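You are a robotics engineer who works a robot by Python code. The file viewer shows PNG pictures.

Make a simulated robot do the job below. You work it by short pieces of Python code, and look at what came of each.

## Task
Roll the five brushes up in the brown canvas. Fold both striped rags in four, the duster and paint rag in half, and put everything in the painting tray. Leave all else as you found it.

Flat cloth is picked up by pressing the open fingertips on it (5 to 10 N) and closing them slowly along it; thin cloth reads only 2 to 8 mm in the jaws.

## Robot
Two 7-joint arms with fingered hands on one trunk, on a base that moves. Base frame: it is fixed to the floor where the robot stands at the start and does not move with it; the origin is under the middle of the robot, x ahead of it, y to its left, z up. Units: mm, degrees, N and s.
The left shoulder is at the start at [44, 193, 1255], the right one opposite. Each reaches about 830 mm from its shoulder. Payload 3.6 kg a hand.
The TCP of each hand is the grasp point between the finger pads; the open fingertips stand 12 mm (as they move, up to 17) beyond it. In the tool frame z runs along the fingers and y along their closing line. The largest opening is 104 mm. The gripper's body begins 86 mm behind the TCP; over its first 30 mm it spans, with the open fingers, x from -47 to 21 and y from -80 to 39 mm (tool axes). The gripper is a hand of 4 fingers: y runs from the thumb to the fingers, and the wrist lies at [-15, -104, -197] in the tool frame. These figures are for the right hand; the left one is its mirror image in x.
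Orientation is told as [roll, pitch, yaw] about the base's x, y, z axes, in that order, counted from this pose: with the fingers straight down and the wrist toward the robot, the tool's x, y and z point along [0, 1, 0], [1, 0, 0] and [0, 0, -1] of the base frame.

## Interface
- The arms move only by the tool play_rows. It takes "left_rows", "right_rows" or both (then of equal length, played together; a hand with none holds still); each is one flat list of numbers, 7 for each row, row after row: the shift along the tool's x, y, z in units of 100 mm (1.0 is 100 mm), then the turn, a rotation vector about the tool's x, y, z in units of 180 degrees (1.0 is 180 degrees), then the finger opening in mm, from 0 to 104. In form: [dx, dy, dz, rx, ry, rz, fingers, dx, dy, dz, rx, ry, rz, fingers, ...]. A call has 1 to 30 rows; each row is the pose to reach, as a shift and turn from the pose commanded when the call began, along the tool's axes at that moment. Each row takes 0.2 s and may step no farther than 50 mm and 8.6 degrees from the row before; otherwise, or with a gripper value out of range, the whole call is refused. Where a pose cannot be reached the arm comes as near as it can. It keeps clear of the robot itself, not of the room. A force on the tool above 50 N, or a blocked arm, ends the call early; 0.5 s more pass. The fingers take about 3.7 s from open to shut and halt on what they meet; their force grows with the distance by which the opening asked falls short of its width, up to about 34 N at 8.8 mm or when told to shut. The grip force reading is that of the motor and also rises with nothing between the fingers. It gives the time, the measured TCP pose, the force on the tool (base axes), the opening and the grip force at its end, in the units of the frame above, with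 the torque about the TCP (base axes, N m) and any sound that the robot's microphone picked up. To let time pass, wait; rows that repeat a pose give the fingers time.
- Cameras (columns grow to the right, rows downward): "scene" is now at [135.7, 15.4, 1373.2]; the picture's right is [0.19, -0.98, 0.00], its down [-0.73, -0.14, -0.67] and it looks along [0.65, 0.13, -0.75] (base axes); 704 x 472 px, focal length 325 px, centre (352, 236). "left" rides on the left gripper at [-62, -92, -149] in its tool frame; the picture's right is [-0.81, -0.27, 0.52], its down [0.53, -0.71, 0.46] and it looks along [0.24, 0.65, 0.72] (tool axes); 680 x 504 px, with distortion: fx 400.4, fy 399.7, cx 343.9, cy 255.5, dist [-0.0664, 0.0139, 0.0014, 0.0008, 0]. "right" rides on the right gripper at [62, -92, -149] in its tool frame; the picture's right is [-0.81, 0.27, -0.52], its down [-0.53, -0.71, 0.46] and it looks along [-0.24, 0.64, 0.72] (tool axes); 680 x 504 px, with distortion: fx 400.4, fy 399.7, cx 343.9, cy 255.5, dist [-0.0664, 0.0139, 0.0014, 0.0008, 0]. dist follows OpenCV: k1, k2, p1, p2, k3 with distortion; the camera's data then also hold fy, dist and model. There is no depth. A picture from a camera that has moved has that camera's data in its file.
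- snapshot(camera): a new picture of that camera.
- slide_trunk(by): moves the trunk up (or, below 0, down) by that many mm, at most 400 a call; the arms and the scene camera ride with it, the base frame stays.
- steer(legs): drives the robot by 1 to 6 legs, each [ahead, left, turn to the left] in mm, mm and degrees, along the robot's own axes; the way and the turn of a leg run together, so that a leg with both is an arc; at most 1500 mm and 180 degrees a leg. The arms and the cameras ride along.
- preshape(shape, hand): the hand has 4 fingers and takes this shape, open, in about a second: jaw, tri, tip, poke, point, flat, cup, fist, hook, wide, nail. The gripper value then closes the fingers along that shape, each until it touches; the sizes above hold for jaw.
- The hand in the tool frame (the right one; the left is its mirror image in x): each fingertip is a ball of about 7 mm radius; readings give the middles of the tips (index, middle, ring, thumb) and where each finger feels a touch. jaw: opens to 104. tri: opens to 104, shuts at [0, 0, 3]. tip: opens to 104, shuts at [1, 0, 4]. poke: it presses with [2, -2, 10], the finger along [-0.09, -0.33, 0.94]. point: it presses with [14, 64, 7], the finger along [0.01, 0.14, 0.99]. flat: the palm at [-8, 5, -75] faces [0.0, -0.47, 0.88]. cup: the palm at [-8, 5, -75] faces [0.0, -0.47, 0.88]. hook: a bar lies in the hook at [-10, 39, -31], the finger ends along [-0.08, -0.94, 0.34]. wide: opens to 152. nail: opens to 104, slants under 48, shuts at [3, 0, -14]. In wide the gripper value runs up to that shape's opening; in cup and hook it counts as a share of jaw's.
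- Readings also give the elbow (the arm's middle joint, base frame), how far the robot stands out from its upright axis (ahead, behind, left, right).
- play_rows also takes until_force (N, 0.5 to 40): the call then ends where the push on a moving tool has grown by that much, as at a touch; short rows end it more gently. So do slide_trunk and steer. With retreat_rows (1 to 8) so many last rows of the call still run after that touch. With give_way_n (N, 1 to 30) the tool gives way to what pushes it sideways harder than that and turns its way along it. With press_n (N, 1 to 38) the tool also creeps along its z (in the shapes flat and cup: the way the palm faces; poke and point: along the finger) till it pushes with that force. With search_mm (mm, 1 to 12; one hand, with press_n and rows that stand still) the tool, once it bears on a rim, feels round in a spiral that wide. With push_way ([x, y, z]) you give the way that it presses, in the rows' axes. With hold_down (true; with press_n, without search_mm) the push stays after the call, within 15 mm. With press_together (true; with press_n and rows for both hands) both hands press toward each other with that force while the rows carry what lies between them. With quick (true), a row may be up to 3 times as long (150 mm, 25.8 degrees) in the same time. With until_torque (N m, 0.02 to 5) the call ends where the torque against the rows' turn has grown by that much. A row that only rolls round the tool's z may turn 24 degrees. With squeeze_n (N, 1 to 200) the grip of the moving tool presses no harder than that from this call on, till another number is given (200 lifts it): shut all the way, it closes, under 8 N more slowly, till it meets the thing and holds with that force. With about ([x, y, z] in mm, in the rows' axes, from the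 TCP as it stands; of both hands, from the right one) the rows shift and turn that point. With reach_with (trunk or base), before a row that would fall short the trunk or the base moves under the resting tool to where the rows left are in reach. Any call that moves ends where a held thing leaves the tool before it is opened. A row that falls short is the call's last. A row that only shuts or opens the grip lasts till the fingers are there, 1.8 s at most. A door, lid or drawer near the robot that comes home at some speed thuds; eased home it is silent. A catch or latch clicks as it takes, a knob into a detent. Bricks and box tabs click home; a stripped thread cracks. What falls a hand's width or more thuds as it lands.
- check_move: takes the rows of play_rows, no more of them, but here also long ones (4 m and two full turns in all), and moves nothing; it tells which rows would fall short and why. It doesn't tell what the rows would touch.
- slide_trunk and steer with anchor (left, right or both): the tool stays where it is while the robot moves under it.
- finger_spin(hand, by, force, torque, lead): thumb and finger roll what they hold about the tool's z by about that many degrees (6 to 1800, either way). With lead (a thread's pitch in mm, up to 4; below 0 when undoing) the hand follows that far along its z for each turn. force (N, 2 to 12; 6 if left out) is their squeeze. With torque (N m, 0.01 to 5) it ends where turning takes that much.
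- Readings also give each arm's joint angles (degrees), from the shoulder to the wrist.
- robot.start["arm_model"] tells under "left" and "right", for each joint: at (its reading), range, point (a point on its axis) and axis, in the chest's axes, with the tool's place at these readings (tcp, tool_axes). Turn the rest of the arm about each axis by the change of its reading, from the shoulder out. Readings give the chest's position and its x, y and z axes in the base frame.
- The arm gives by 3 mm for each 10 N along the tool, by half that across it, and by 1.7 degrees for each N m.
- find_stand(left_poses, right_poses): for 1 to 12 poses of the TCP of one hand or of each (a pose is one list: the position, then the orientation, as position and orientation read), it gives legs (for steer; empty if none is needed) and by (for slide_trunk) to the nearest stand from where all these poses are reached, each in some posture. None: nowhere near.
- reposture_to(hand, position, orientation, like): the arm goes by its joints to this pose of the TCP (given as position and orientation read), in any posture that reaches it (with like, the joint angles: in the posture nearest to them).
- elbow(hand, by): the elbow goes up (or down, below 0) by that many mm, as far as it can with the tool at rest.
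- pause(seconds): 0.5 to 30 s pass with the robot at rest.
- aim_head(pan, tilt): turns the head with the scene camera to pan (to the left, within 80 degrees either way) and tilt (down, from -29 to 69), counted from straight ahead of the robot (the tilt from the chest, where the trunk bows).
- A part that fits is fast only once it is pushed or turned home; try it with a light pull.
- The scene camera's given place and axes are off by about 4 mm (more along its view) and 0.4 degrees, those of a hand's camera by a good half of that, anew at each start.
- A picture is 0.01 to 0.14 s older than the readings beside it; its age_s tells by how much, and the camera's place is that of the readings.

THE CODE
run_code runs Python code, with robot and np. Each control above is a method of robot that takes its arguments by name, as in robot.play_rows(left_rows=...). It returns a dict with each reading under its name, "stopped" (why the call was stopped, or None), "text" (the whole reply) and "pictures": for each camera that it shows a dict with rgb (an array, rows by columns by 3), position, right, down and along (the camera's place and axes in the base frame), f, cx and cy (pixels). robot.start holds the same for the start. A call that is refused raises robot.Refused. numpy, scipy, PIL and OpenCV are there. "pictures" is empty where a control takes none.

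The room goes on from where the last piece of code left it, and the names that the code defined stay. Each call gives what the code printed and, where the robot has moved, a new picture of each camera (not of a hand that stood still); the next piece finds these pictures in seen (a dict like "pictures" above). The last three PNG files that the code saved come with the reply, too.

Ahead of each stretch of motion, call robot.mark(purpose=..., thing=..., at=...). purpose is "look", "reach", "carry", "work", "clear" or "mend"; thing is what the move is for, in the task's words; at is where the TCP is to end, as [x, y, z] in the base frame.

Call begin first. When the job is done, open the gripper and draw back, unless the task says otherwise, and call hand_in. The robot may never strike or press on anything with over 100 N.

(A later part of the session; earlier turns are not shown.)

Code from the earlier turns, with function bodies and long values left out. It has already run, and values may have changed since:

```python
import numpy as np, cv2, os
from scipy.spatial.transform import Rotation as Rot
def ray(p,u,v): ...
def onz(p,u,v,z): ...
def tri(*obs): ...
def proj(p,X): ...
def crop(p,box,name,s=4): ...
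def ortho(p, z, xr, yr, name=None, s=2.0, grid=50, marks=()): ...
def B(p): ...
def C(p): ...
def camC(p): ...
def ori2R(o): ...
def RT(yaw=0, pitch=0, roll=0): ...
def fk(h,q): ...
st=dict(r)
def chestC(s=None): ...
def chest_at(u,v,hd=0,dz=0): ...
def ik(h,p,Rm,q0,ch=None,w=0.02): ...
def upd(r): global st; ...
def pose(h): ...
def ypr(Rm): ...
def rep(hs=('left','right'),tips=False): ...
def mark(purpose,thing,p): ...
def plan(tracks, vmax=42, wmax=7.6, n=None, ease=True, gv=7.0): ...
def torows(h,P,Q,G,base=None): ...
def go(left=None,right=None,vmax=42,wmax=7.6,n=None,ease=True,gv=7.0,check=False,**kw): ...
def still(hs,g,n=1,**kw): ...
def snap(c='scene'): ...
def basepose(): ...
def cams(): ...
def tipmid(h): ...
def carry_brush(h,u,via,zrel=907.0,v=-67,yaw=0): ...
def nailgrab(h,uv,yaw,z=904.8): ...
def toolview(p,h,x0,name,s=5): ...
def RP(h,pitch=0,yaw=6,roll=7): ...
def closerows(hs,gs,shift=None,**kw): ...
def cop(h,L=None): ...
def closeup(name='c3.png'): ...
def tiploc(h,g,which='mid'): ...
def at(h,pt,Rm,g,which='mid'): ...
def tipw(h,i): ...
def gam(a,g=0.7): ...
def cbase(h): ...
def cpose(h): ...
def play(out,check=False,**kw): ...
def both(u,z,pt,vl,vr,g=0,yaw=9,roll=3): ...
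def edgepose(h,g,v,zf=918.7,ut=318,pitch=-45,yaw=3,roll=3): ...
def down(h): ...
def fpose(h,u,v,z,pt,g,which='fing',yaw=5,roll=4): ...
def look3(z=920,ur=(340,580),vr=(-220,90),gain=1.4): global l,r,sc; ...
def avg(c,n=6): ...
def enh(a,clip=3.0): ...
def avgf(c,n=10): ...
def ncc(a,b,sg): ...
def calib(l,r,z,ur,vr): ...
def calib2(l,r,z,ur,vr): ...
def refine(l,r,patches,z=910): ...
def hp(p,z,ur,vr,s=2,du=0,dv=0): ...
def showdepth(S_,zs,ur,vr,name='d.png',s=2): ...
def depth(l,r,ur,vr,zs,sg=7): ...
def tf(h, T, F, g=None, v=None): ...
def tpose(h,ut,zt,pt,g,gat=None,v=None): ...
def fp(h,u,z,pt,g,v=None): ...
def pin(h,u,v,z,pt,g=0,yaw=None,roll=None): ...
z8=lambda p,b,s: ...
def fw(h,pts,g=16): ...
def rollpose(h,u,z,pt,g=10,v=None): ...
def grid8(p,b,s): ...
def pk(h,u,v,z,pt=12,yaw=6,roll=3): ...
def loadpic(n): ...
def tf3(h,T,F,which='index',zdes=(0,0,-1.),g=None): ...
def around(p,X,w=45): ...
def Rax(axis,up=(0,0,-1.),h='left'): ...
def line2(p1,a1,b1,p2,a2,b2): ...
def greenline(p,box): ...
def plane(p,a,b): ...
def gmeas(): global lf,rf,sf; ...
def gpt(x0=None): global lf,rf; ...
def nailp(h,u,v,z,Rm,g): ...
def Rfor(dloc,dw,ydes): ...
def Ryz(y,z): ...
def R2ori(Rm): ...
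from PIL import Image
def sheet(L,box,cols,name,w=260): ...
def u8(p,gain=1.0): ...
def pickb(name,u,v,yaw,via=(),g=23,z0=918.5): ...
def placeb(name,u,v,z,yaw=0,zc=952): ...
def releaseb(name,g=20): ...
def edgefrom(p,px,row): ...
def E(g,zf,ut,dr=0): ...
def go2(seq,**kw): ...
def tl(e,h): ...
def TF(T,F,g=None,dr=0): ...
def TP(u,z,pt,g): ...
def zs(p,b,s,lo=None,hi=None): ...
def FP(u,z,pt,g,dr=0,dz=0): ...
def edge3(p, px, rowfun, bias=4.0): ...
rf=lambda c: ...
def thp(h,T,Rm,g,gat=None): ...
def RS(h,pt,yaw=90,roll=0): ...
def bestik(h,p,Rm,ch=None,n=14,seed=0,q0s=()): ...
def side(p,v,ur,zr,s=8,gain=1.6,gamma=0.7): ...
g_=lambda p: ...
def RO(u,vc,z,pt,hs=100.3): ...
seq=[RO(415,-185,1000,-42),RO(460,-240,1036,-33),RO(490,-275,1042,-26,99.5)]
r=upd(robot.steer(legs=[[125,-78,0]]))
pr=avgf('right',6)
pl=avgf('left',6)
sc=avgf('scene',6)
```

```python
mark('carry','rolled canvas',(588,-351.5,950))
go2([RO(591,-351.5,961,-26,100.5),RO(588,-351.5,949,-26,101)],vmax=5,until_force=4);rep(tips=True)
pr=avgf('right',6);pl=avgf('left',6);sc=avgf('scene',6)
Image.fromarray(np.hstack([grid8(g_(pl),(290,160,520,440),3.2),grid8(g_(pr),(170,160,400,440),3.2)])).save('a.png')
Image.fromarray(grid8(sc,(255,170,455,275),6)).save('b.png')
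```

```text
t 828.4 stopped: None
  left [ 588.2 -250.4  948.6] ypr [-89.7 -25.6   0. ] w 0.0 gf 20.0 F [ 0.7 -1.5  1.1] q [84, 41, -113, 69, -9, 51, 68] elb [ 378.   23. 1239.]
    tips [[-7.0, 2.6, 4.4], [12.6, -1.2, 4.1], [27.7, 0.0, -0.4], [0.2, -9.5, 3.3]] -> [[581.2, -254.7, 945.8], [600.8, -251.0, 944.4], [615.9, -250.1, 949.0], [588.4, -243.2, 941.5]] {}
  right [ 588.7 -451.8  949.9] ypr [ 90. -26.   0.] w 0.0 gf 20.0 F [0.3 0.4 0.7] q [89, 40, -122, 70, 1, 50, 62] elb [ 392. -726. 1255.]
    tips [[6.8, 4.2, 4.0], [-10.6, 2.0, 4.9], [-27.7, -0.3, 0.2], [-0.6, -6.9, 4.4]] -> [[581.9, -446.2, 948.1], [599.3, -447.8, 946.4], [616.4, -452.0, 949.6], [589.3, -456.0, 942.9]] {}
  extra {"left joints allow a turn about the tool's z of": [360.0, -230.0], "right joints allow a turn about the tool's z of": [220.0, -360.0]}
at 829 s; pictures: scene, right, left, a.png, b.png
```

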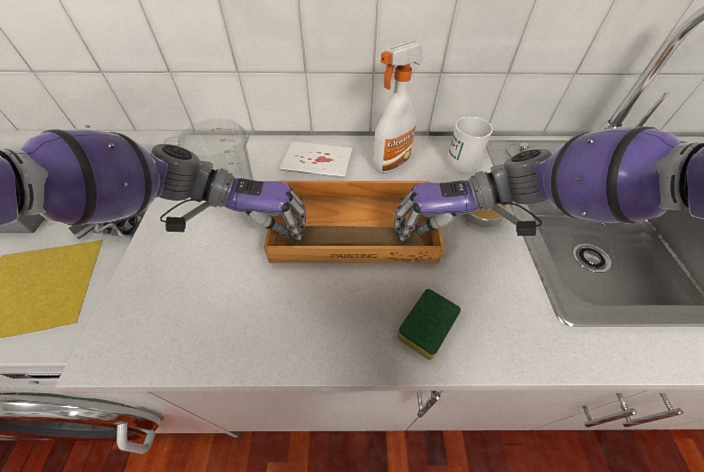

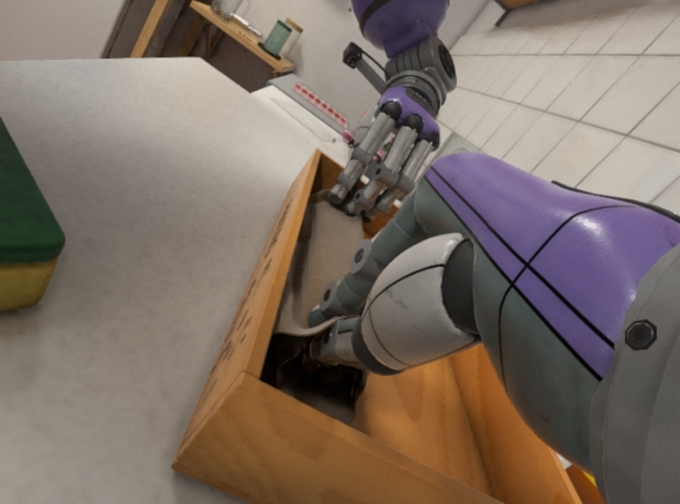

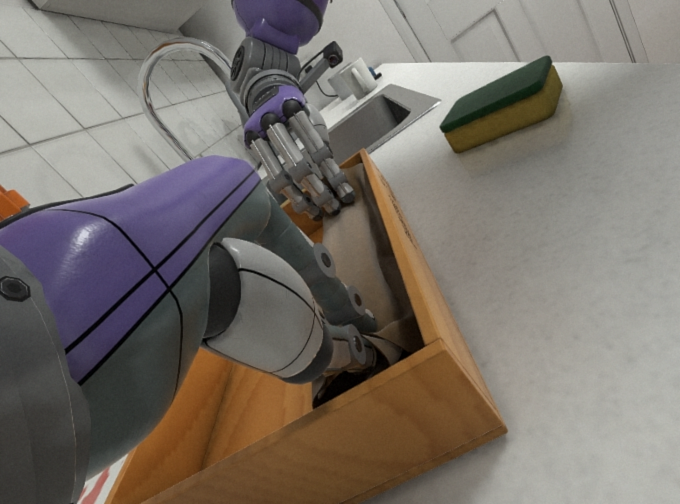

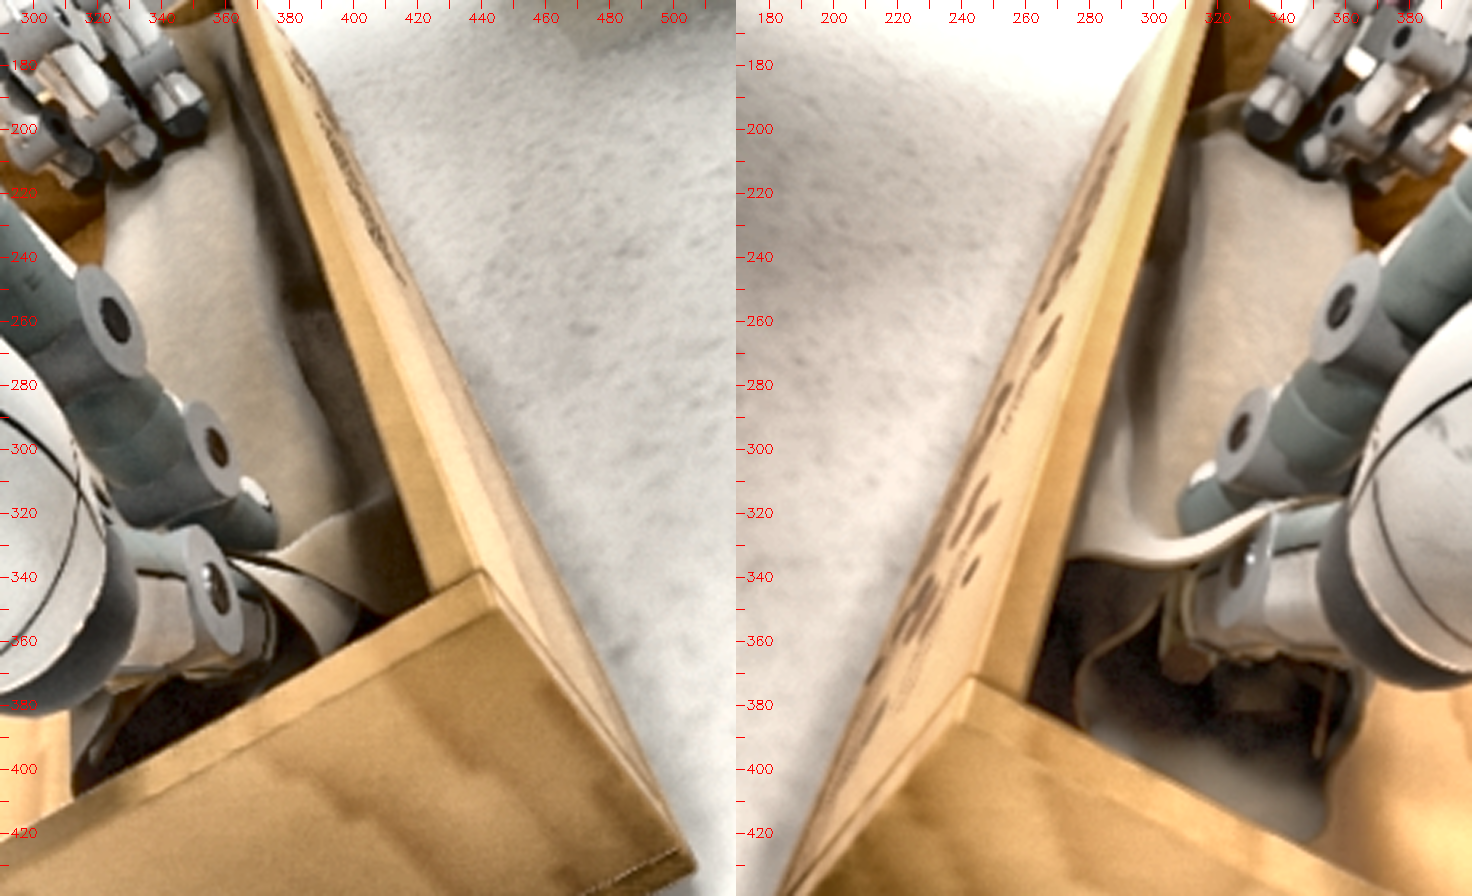

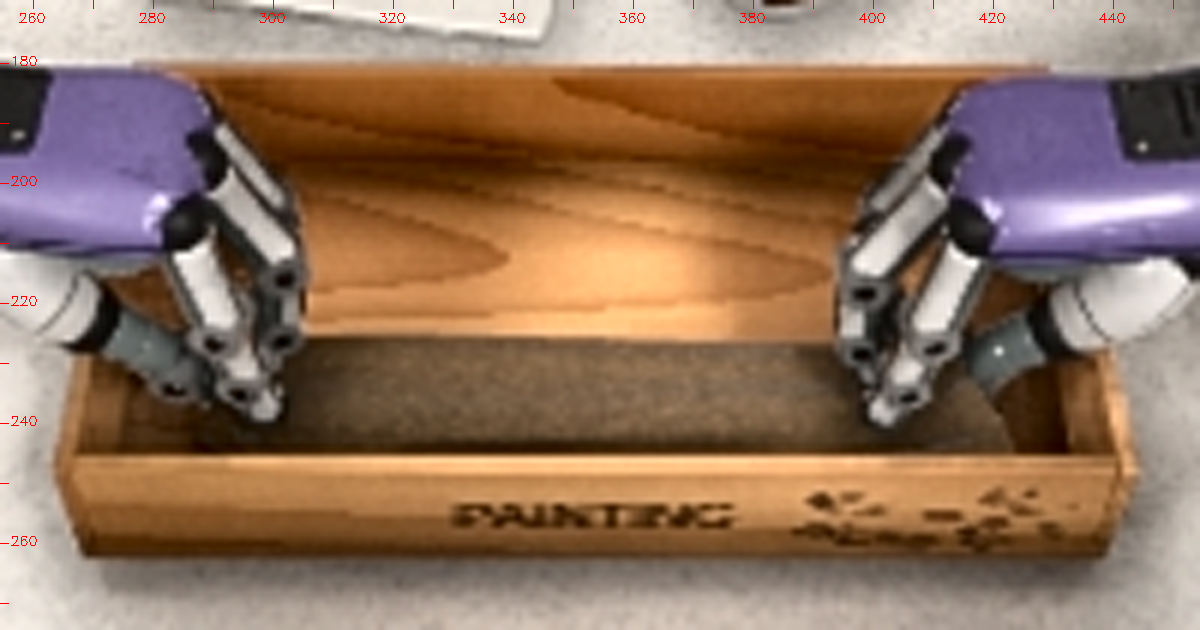

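```python
mark('clear','rolled canvas',(585,-353,1030))
Lw=[thp('left',(588,-242,944),RS('left',-25),17),thp('left',(588,-228,951),RS('left',-19),17),thp('left',(588,-217,966),RS('left',-19),17),thp('left',(585,-195,1015),RS('left',-24),24)]
Rw=[thp('right',(588,-457,945),RS('right',-25),17),thp('right',(588,-475,952),RS('right',-18),17),thp('right',(588,-491,966),RS('right',-18),17),thp('right',(585,-515,1015),RS('right',-24),24)]
go(left=Lw[:1],right=Rw[:1],n=3,ease=False)
go(left=Lw[1:],right=Rw[1:],vmax=9);rep()
pr=avgf('right',8);pl=avgf('left',8);sc=avgf('scene',8)
Image.fromarray(np.hstack([grid8(g_(pl),(300,200,560,504),3),grid8(g_(pr),(120,200,380,504),3)])).save('a.png')
Image.fromarray(grid8(sc,(255,170,455,275),6)).save('b.png')
```

```text
t 833.4 stopped: None
  left [ 585.1 -211.8 1025.3] ypr [-90.2 -23.9   0.1] w 25.2 gf 0.1 F [ 0.5 -1.   0.5] q [97, 49, -118, 78, -12, 54, 75] elb [ 359.   56. 1294.]
  right [ 585.6 -498.7 1026.4] ypr [ 89.9 -23.6  -0.2] w 24.8 gf 0.1 F [ 0.3 -0.2  0.1] q [103, 48, -127, 80, -4, 53, 71] elb [ 366. -763. 1312.]
  extra {"left joints allow a turn about the tool's z of": [360.0, -250.0], "right joints allow a turn about the tool's z of": [250.0, -360.0]}
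at 833 s; pictures: scene, right, left, a.png, b.png
```

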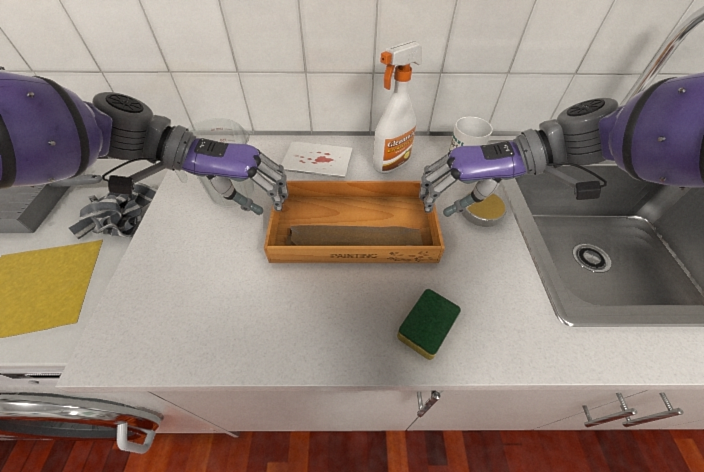

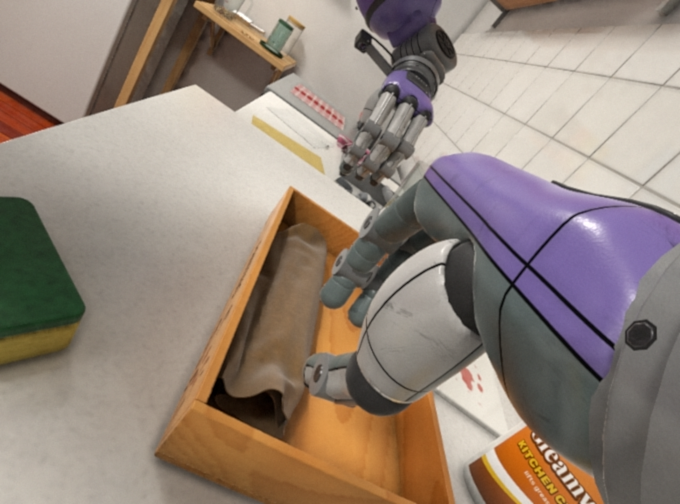

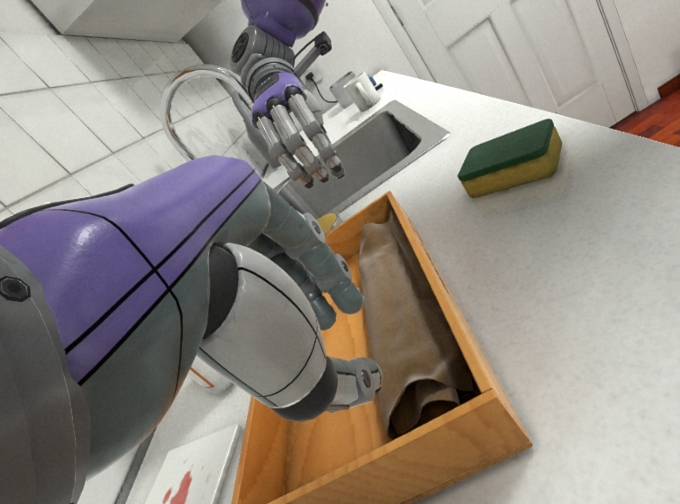

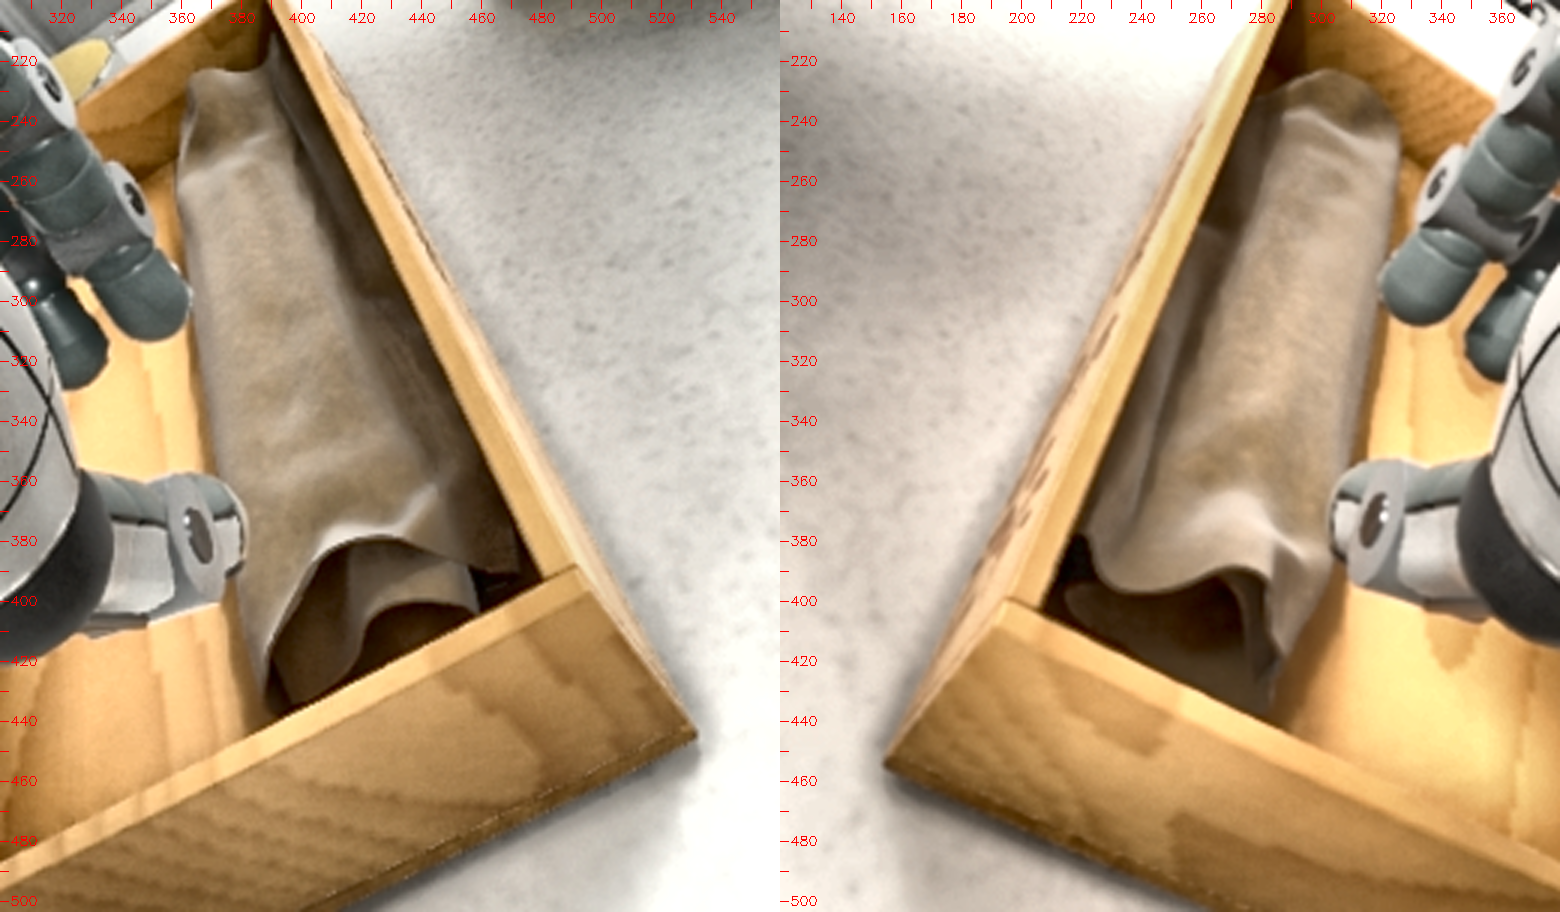

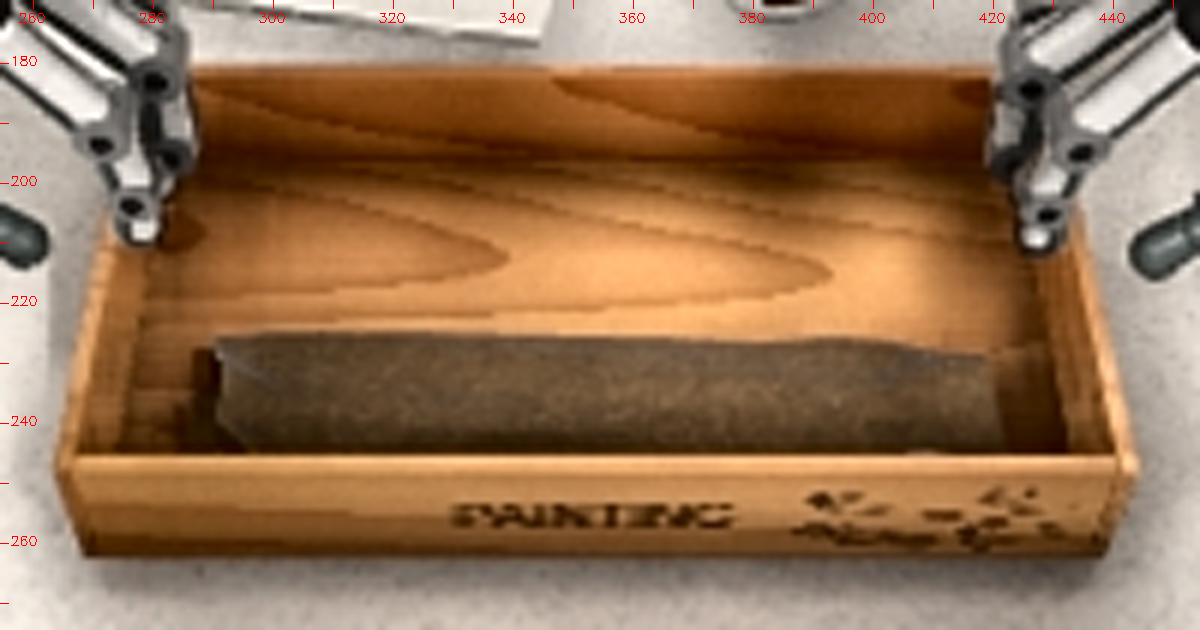

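```python
mark('look','rolled canvas',(628,-353,1010))
go(left=[((628,-222,1012),RS('left',-16),20)],right=[((628,-488,1012),RS('right',-16),20)],vmax=20);rep()
pr=avgf('right',12);pl=avgf('left',12)
g2=lambda p:{**p,'rgb':(np.clip(p['rgb']/255*1.6,0,1)**0.55*255)}
Image.fromarray(np.hstack([grid8(g2(pl),(340,200,600,504),3),grid8(g2(pr),(80,200,340,504),3)])).save('a.png')
```

```text
t 834.7 stopped: None
  left [ 627.8 -222.8 1011.9] ypr [-90.  -16.1  -0.2] w 21.0 gf 0.1 F [ 0.4 -1.   0.2] q [98, 38, -120, 66, -15, 56, 80] elb [ 395.   14. 1297.]
  right [ 627.2 -487.  1012.1] ypr [ 89.9 -16.1   0.5] w 19.9 gf 0.0 F [ 0.3  0.1 -0.1] q [101, 38, -126, 68, -9, 55, 77] elb [ 400. -721. 1308.]
  extra {"left joints allow a turn about the tool's z of": [60.0, -60.0], "right joints allow a turn about the tool's z of": [60.0, -70.0]}
at 835 s; pictures: scene, right, left, a.png
```

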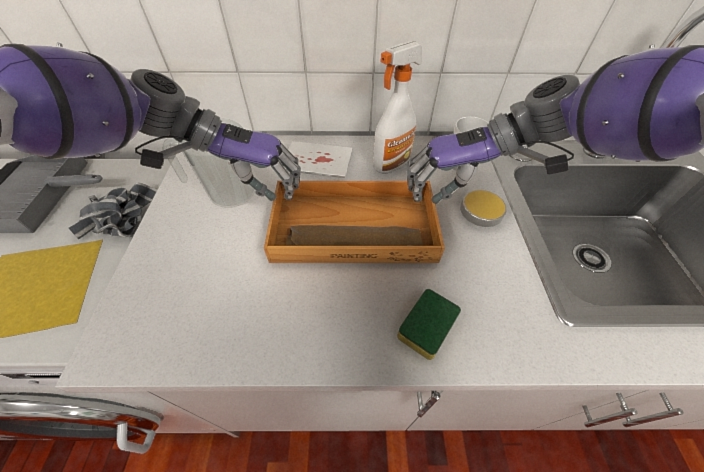

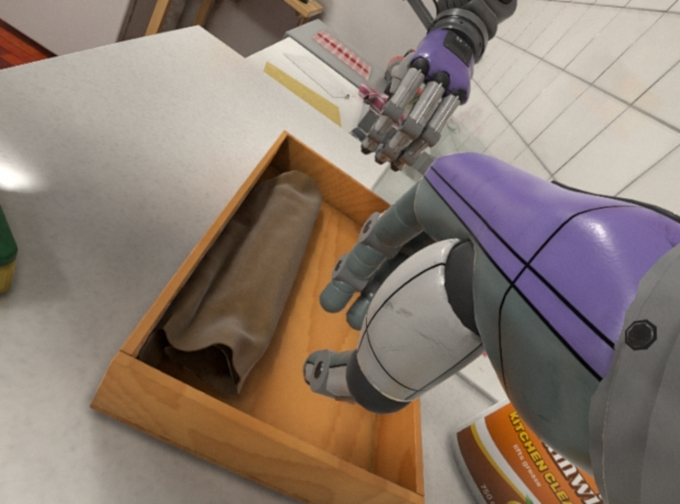

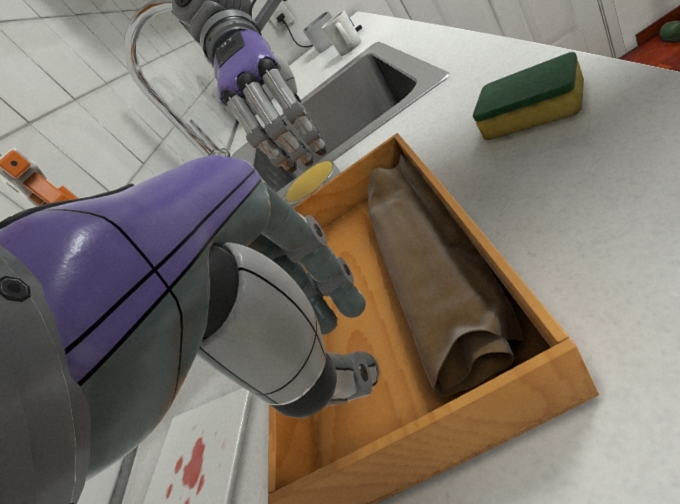

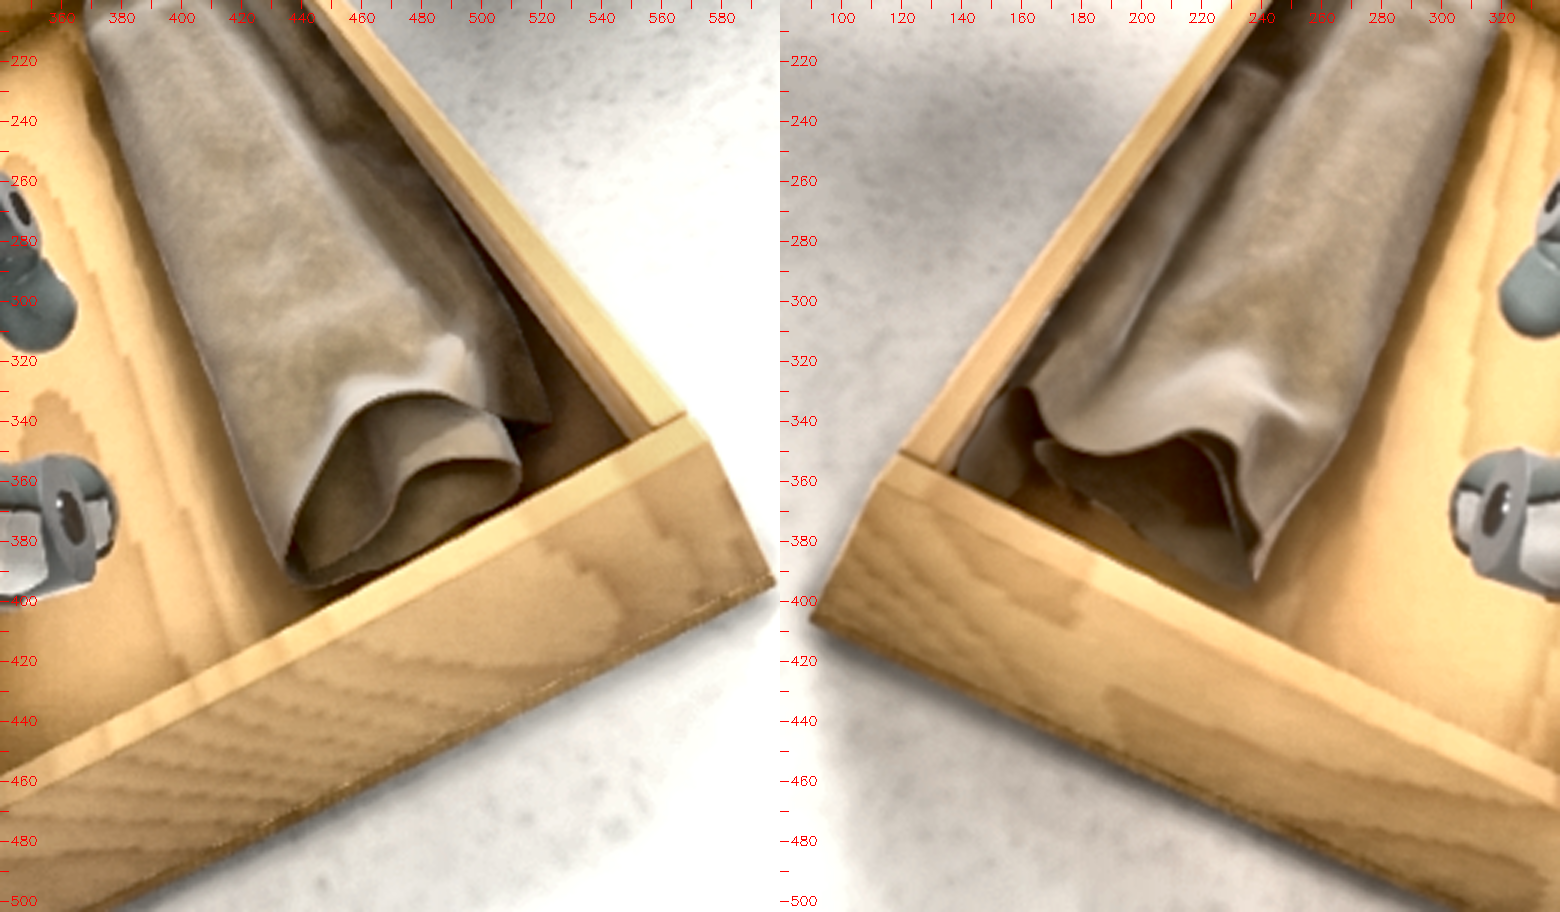

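```python
Lw=[((590,-215,1035),RT(-65,-18,0),30),((510,-170,1030),RT(-10,-20,-3),40)]
Rw=[((590,-495,1035),RT(65,-18,0),30),((510,-540,1030),RT(10,-20,3),40)]
r=go(left=Lw,right=Rw,vmax=30,check=True)
if 'every row' in r['text']:
    mark('clear','rolled canvas',(510,-355,1030))
    go(left=Lw,right=Rw,vmax=30)
    mark('reach','duster',(407,247,1030))
    r=upd(robot.steer(legs=[[-103,602,0]]));print(basepose(),r['stopped']);rep()
    sc=avgf('scene',10)
    _=ortho(u8(sc),862,(320,900),(60,760),'o.png',s=2.0,grid=20)
```

```text
12 rows; every row is in reach
left fingertips at the last pose, as now bent (base frame): [[555.0, -11.0, 1032.0], [552.0, 6.0, 1032.0], [550.0, 22.0, 1034.0], [522.0, -9.0, 1022.0]]
right fingertips at the last pose, as now bent (base frame): [[663.0, -347.0, 1031.0], [671.0, -361.0, 1030.0], [679.0, -377.0, 1034.0], [636.0, -367.0, 1020.0]]
(np.float64(22.8), np.float64(255.6), 1.1) None
t 843.4 stopped: None
  left [ 398.   446.6 1029.9] ypr [ -9.2 -20.2  -3. ] w 39.5 gf 0.0 F [ 0.9 -1.1  0.7] q [104, 71, -132, 141, -3, -54, 100] elb [ 140.  739. 1304.]
  right [ 403.3   75.4 1028.9] ypr [ 10.8 -20.3   3.1] w 37.4 gf 0.1 F [ 0.4 -0.   0. ] q [102, 73, -129, 141, -4, -54, 99] elb [ 151. -227. 1298.]
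at 843 s; pictures: scene, right, left, o.png
```

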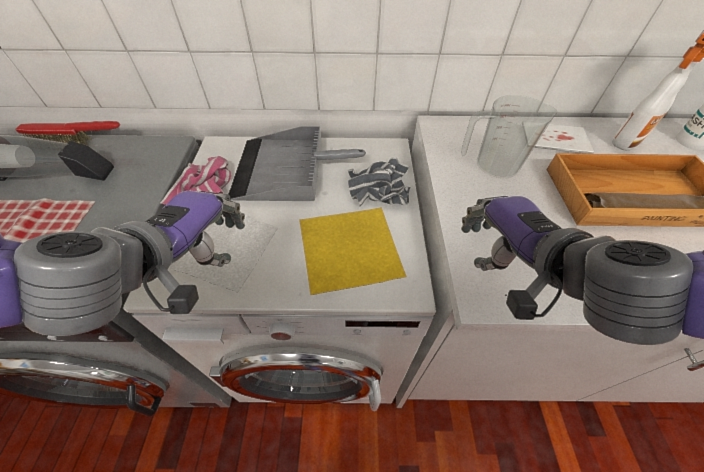

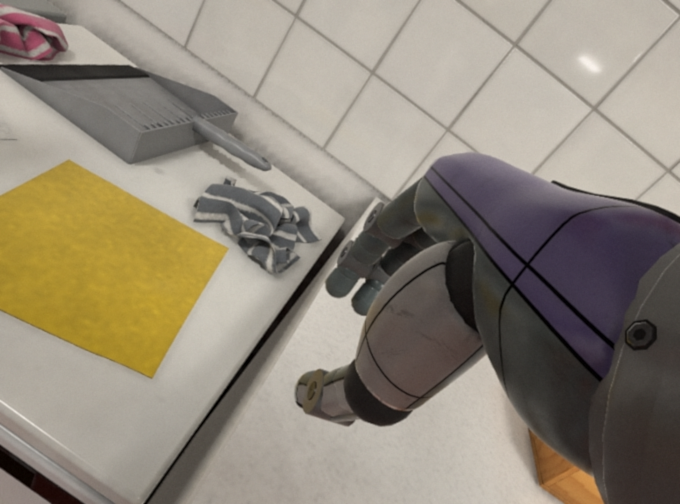

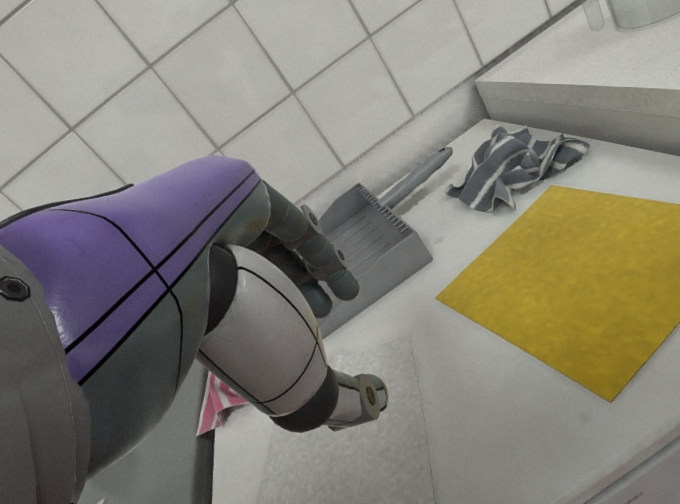

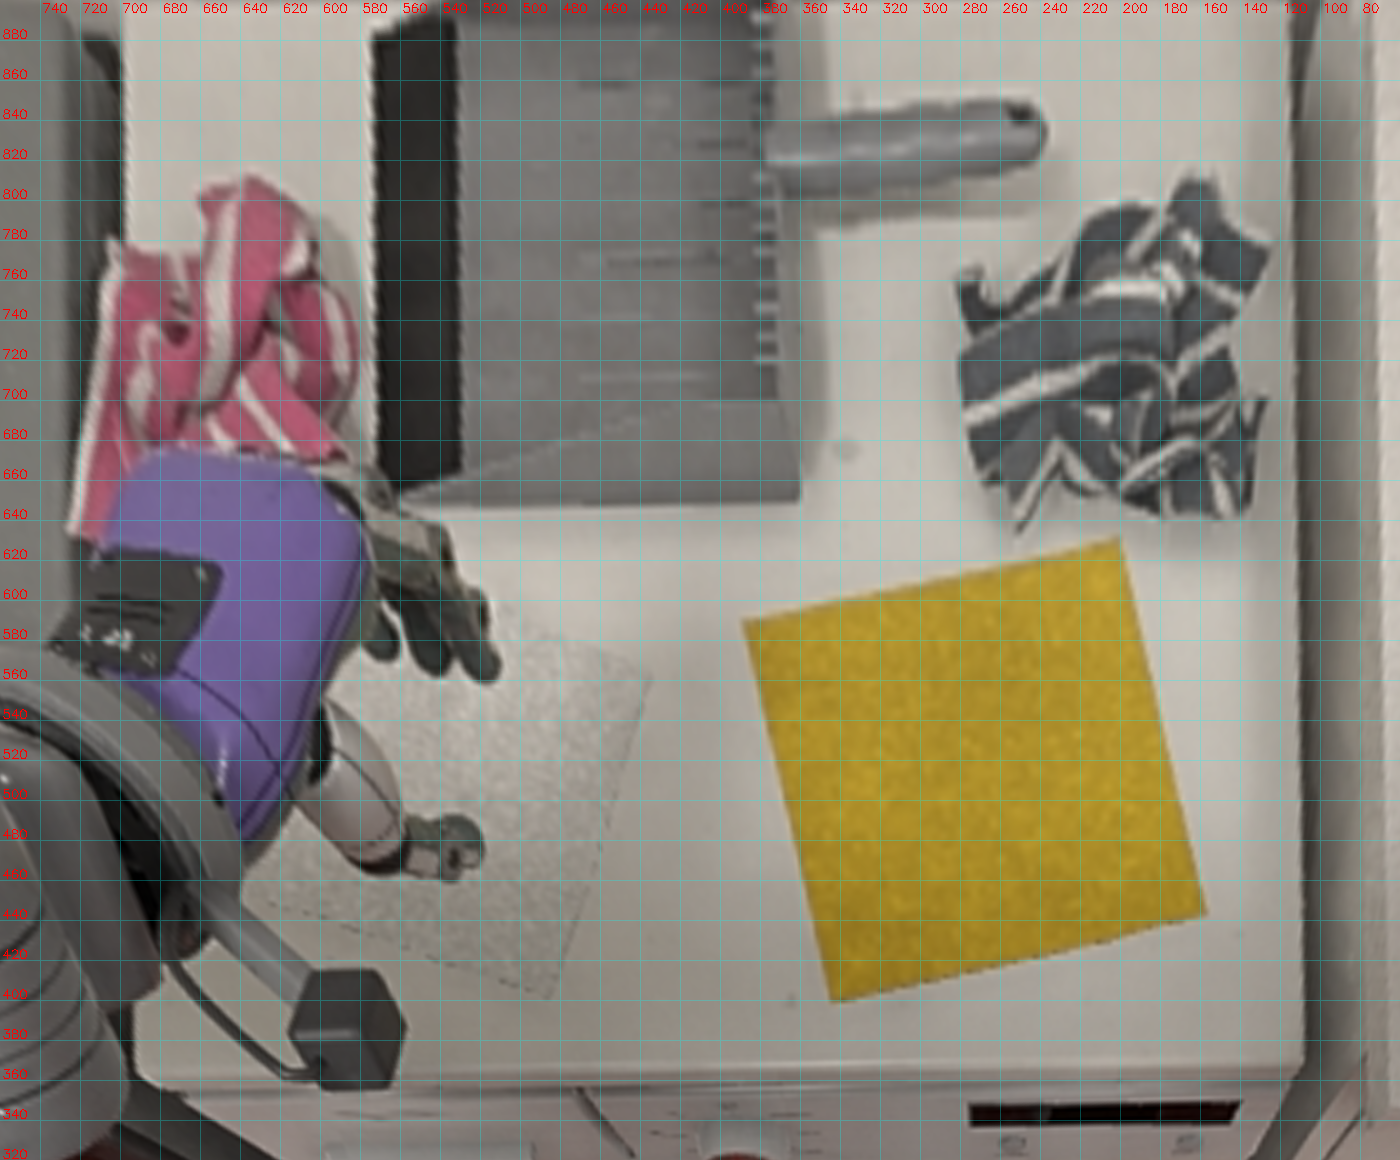

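```python
pl=avgf('left',8);pr=avgf('right',8)
A=grid8(sc,(0,110,300,330),4)
Image.fromarray(A).save('a.png')
Image.fromarray(np.hstack([grid8(pl,(430,100,620,230),4),cv2.resize(grid8(pr,(170,160,340,290),4),(760,520))])).save('b.png')
p3=loadpic('003_scene');p0=loadpic('000_scene')
Image.fromarray(np.hstack([p0['rgb'],p3['rgb']])).save('c.png')
```

```text
at 843 s; pictures: a.png, b.png, c.png
```

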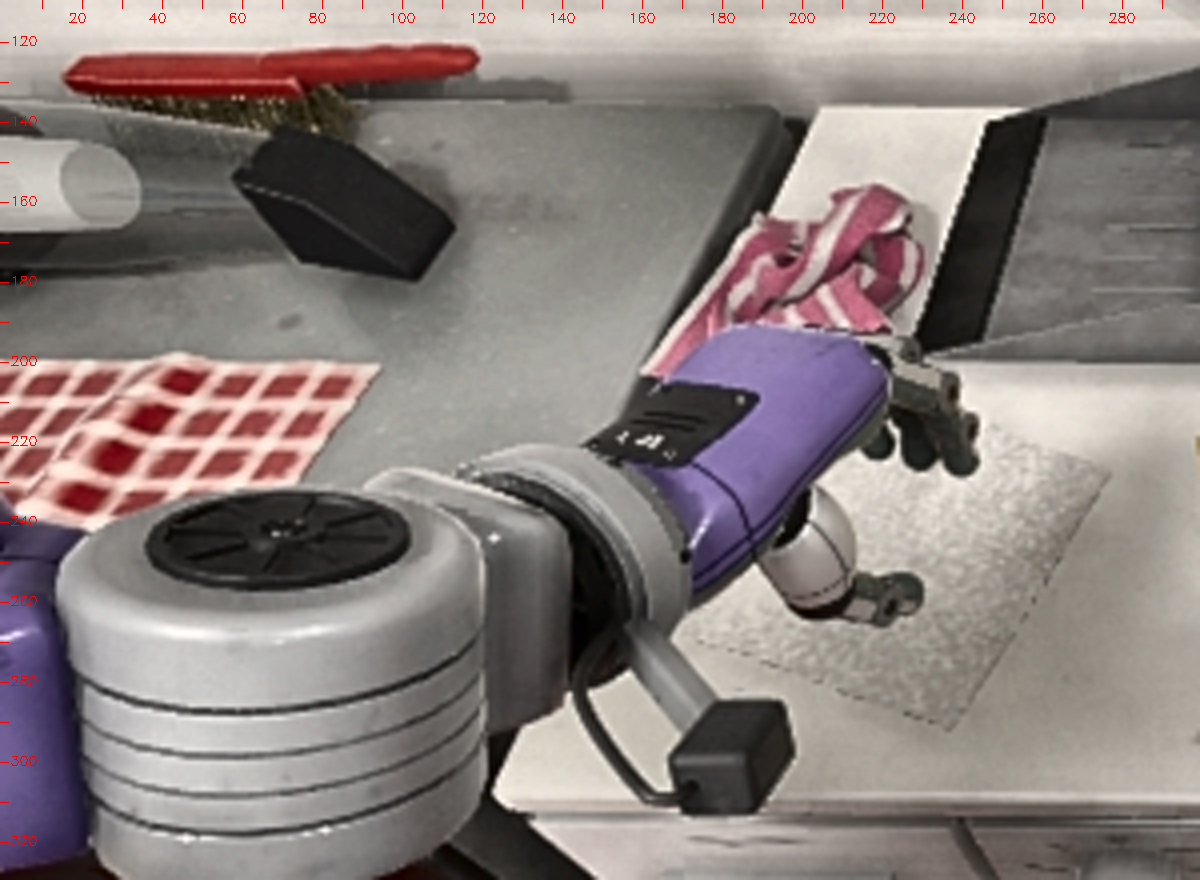

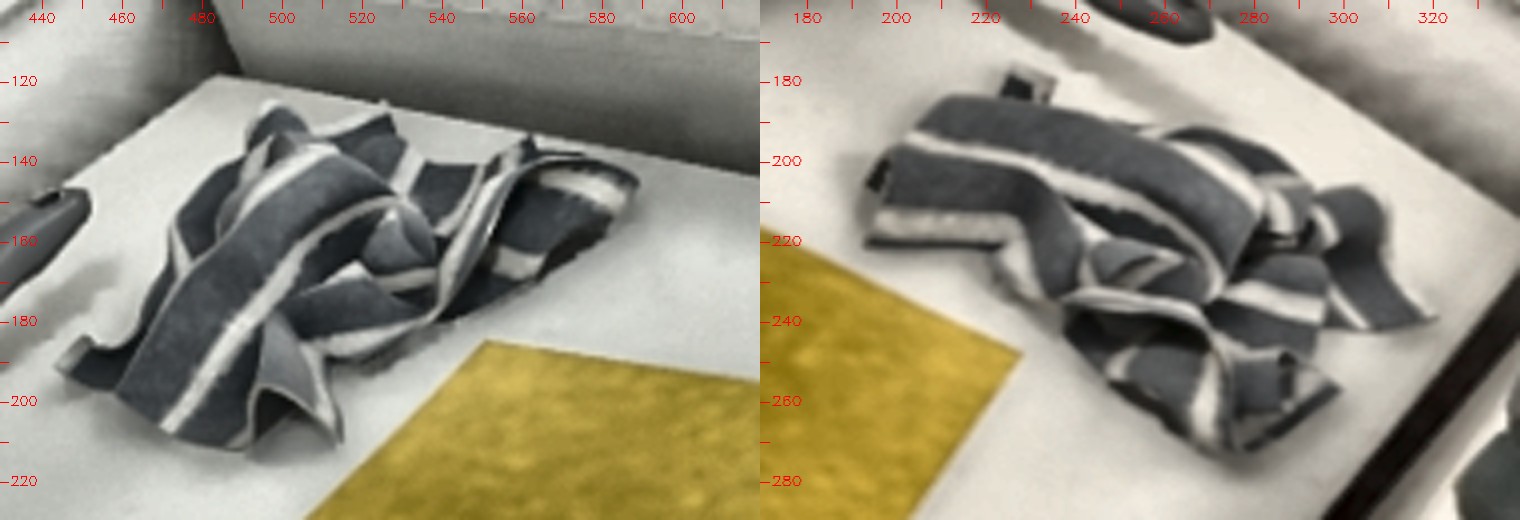

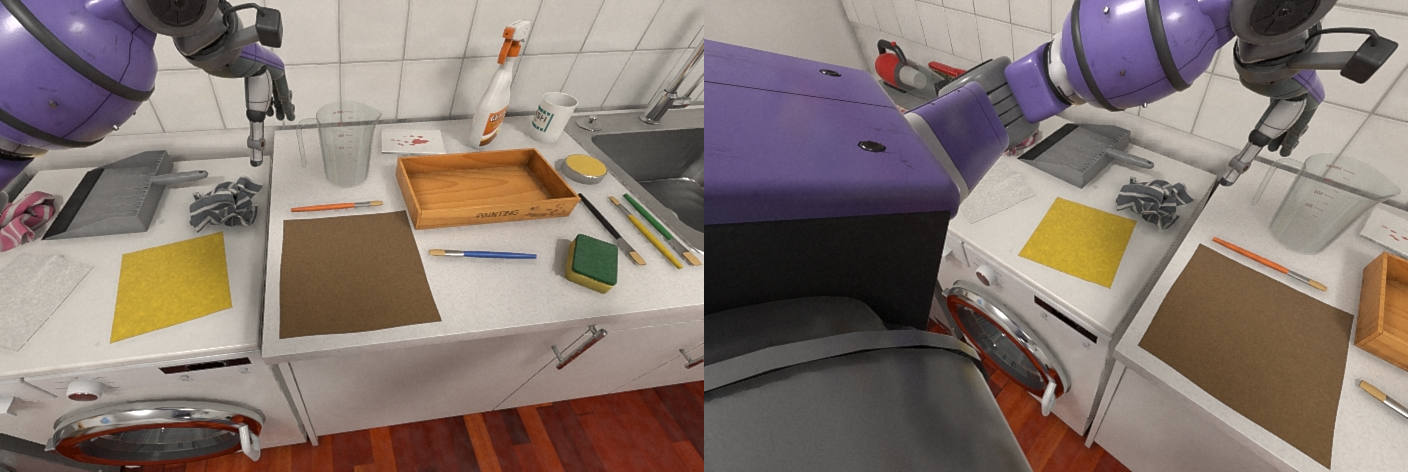

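```python
print(tri((pl,435.5,298),(pr,69,160)),tri((pl,551,185),(pr,228,248.5)),tri((pl,611,402.5),(sc,310,294)),tri((pr,153,378),(sc,405.5,276.5)))
a=ortho(u8(pl,1.3),860,(320,660),(80,480),'o.png',s=1.9,grid=20);b=ortho(u8(pr,1.1),860,(320,660),(80,480),'o.png',s=1.9,grid=20)
Image.fromarray(np.hstack([a,b])).save('o.png')
Image.fromarray(grid8(sc,(120,280,450,370),4)).save('a.png')
print(pl['position'],pr['position'],sc['position'])
```

```text
(array([594.6, 389.9, 851.8]), [2.7, 2.7]) (array([640.1, 198.8, 850.7]), [1.7, 1.7]) (array([399.1, 345.3, 857.3]), [2.9, 2.9]) (array([455.2, 154.4, 842.8]), [0.8, 0.8])
[ 250.73882801  415.64303209 1140.3       ] [ 256.19160024  101.51484604 1139.6       ] [ 104.69126726  257.982923   1423.9       ]
at 843 s; pictures: o.png, a.png
```

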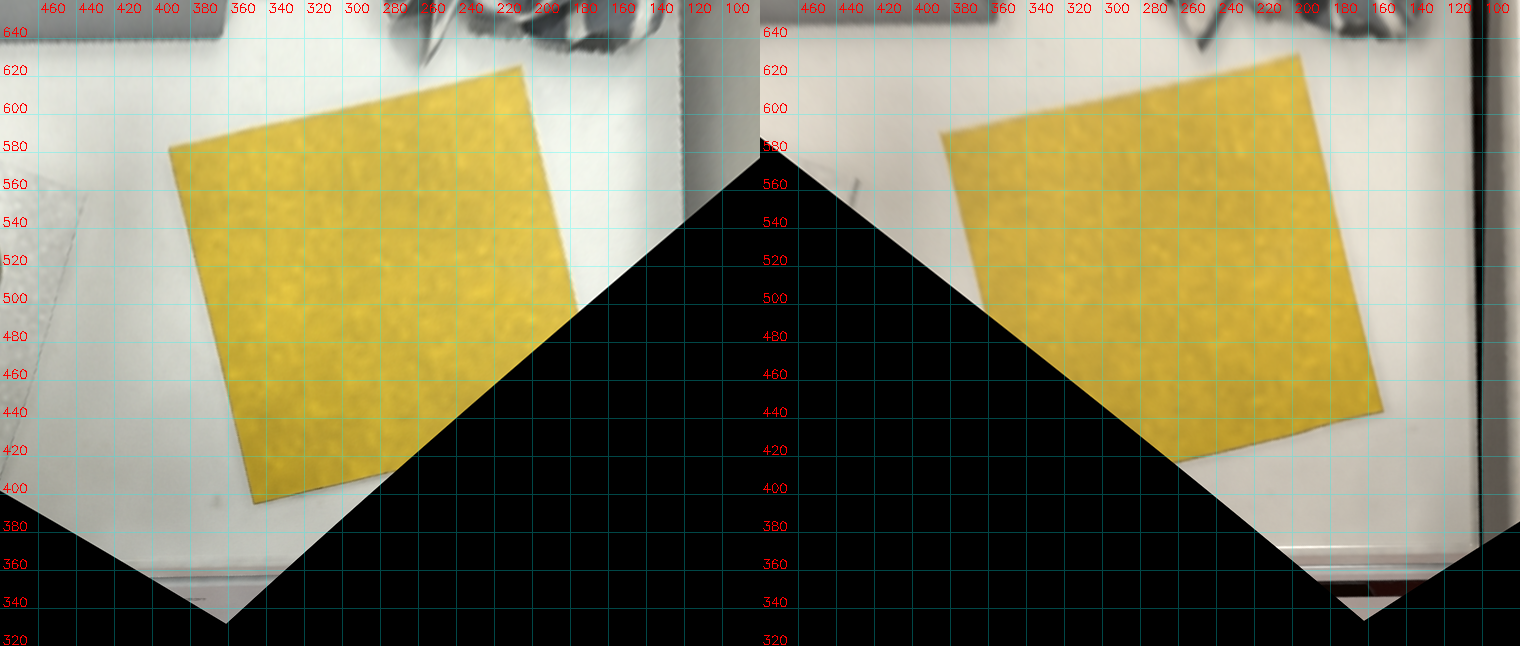

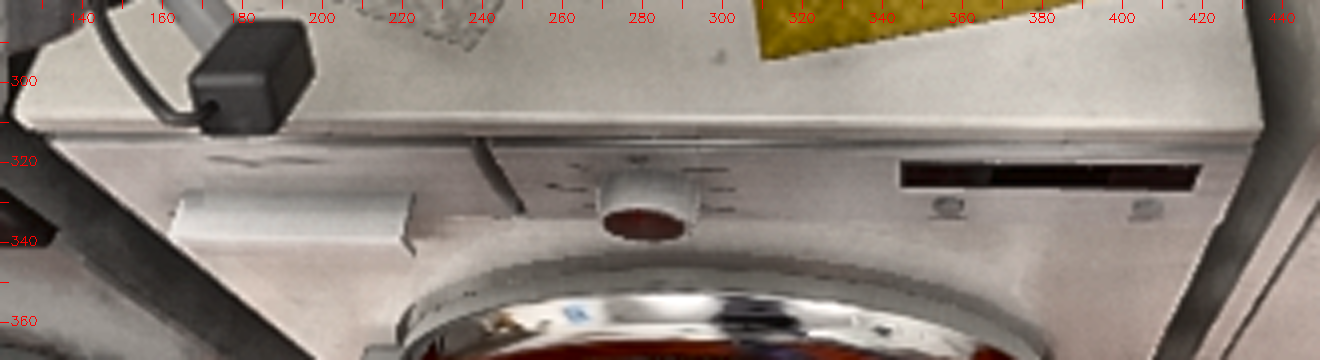

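```python
YR=[5,3]
def fpy(h,u,v,z,pt,g,yaw=0):
    Rm=Rot.from_euler('z',yaw,degrees=True).as_matrix()@RP(h,pt,*YR);return (np.array([u,v,z])-Rm@tiploc(h,g,'fing'),Rm,g)
Lw=[fpy('left',440,370,960,-5,40,6),fpy('left',436,331,885,6,40,13),fpy('left',436,331,868,6,40,13)]
Rw=[fpy('right',460,160,985,-5,40,10),fpy('right',473,182.5,890,6,40,13),fpy('right',473,182.5,868,6,40,13)]
r=go(left=Lw,right=Rw,vmax=32,check=True)
if 'every row' in r['text']:
    mark('reach','duster',(430,250,866))
    go(left=Lw,right=Rw,vmax=32)
    still(['left','right'],40,3,press_n=2.5);rep(tips=True)
    pl=avgf('left',6);pr=avgf('right',6)
    a=ortho(u8(pl,1.3),853,(330,560),(120,400),'o.png',s=2.7,grid=20);b=ortho(u8(pr,1.1),853,(330,560),(120,400),'o.png',s=2.7,grid=20)
    Image.fromarray(np.hstack([a,b])).save('o.png')
```

```text
9 rows; every row is in reach
left fingertips at the last pose, as now bent (base frame): [[318.0, 440.0, 869.0], [311.0, 455.0, 868.0], [303.0, 471.0, 871.0], [266.0, 421.0, 875.0]]
right fingertips at the last pose, as now bent (base frame): [[390.0, 324.0, 869.0], [399.0, 310.0, 868.0], [411.0, 297.0, 871.0], [349.0, 287.0, 875.0]]
t 846.6 stopped: None
  left [409.5 324.7 873. ] ypr [ 7.9  6.  -3.6] w 39.5 gf 0.1 F [ 0.2 -0.9  0.7] q [81, 31, -116, 110, 28, -68, 111] elb [ 286.  593. 1215.]
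    tips [[-5.9, 27.4, 4.0], [10.8, 26.6, 4.9], [27.9, 26.9, 0.9], [0.5, -28.0, 3.7]] -> [[437.0, 322.3, 866.5], [433.7, 338.6, 864.7], [431.9, 355.8, 867.6], [381.5, 321.1, 872.2]] {}
  right [446.7 176.  872.1] ypr [18.2  5.8  3.6] w 37.8 gf 0.2 F [ 0.5 -0.1  0.3] q [90, 35, -125, 103, 32, -41, 88] elb [ 299.  -92. 1254.]
    tips [[6.1, 27.6, 4.3], [-11.3, 26.0, 3.8], [-28.1, 27.8, -0.4], [0.1, -27.8, 3.2]] -> [[470.4, 190.5, 865.4], [474.3, 173.5, 865.0], [481.6, 158.0, 867.9], [420.0, 167.6, 871.7]] {}
  extra {'left_mean force': [0.6, -0.82, 0.62], 'right_mean force': [0.38, 0.09, 0.16], "left joints allow a turn about the tool's z of": [360.0, -110.0], "right joints allow a turn about the tool's z of": [170.0, -30.0]}
at 847 s; pictures: scene, right, left, o.png
```

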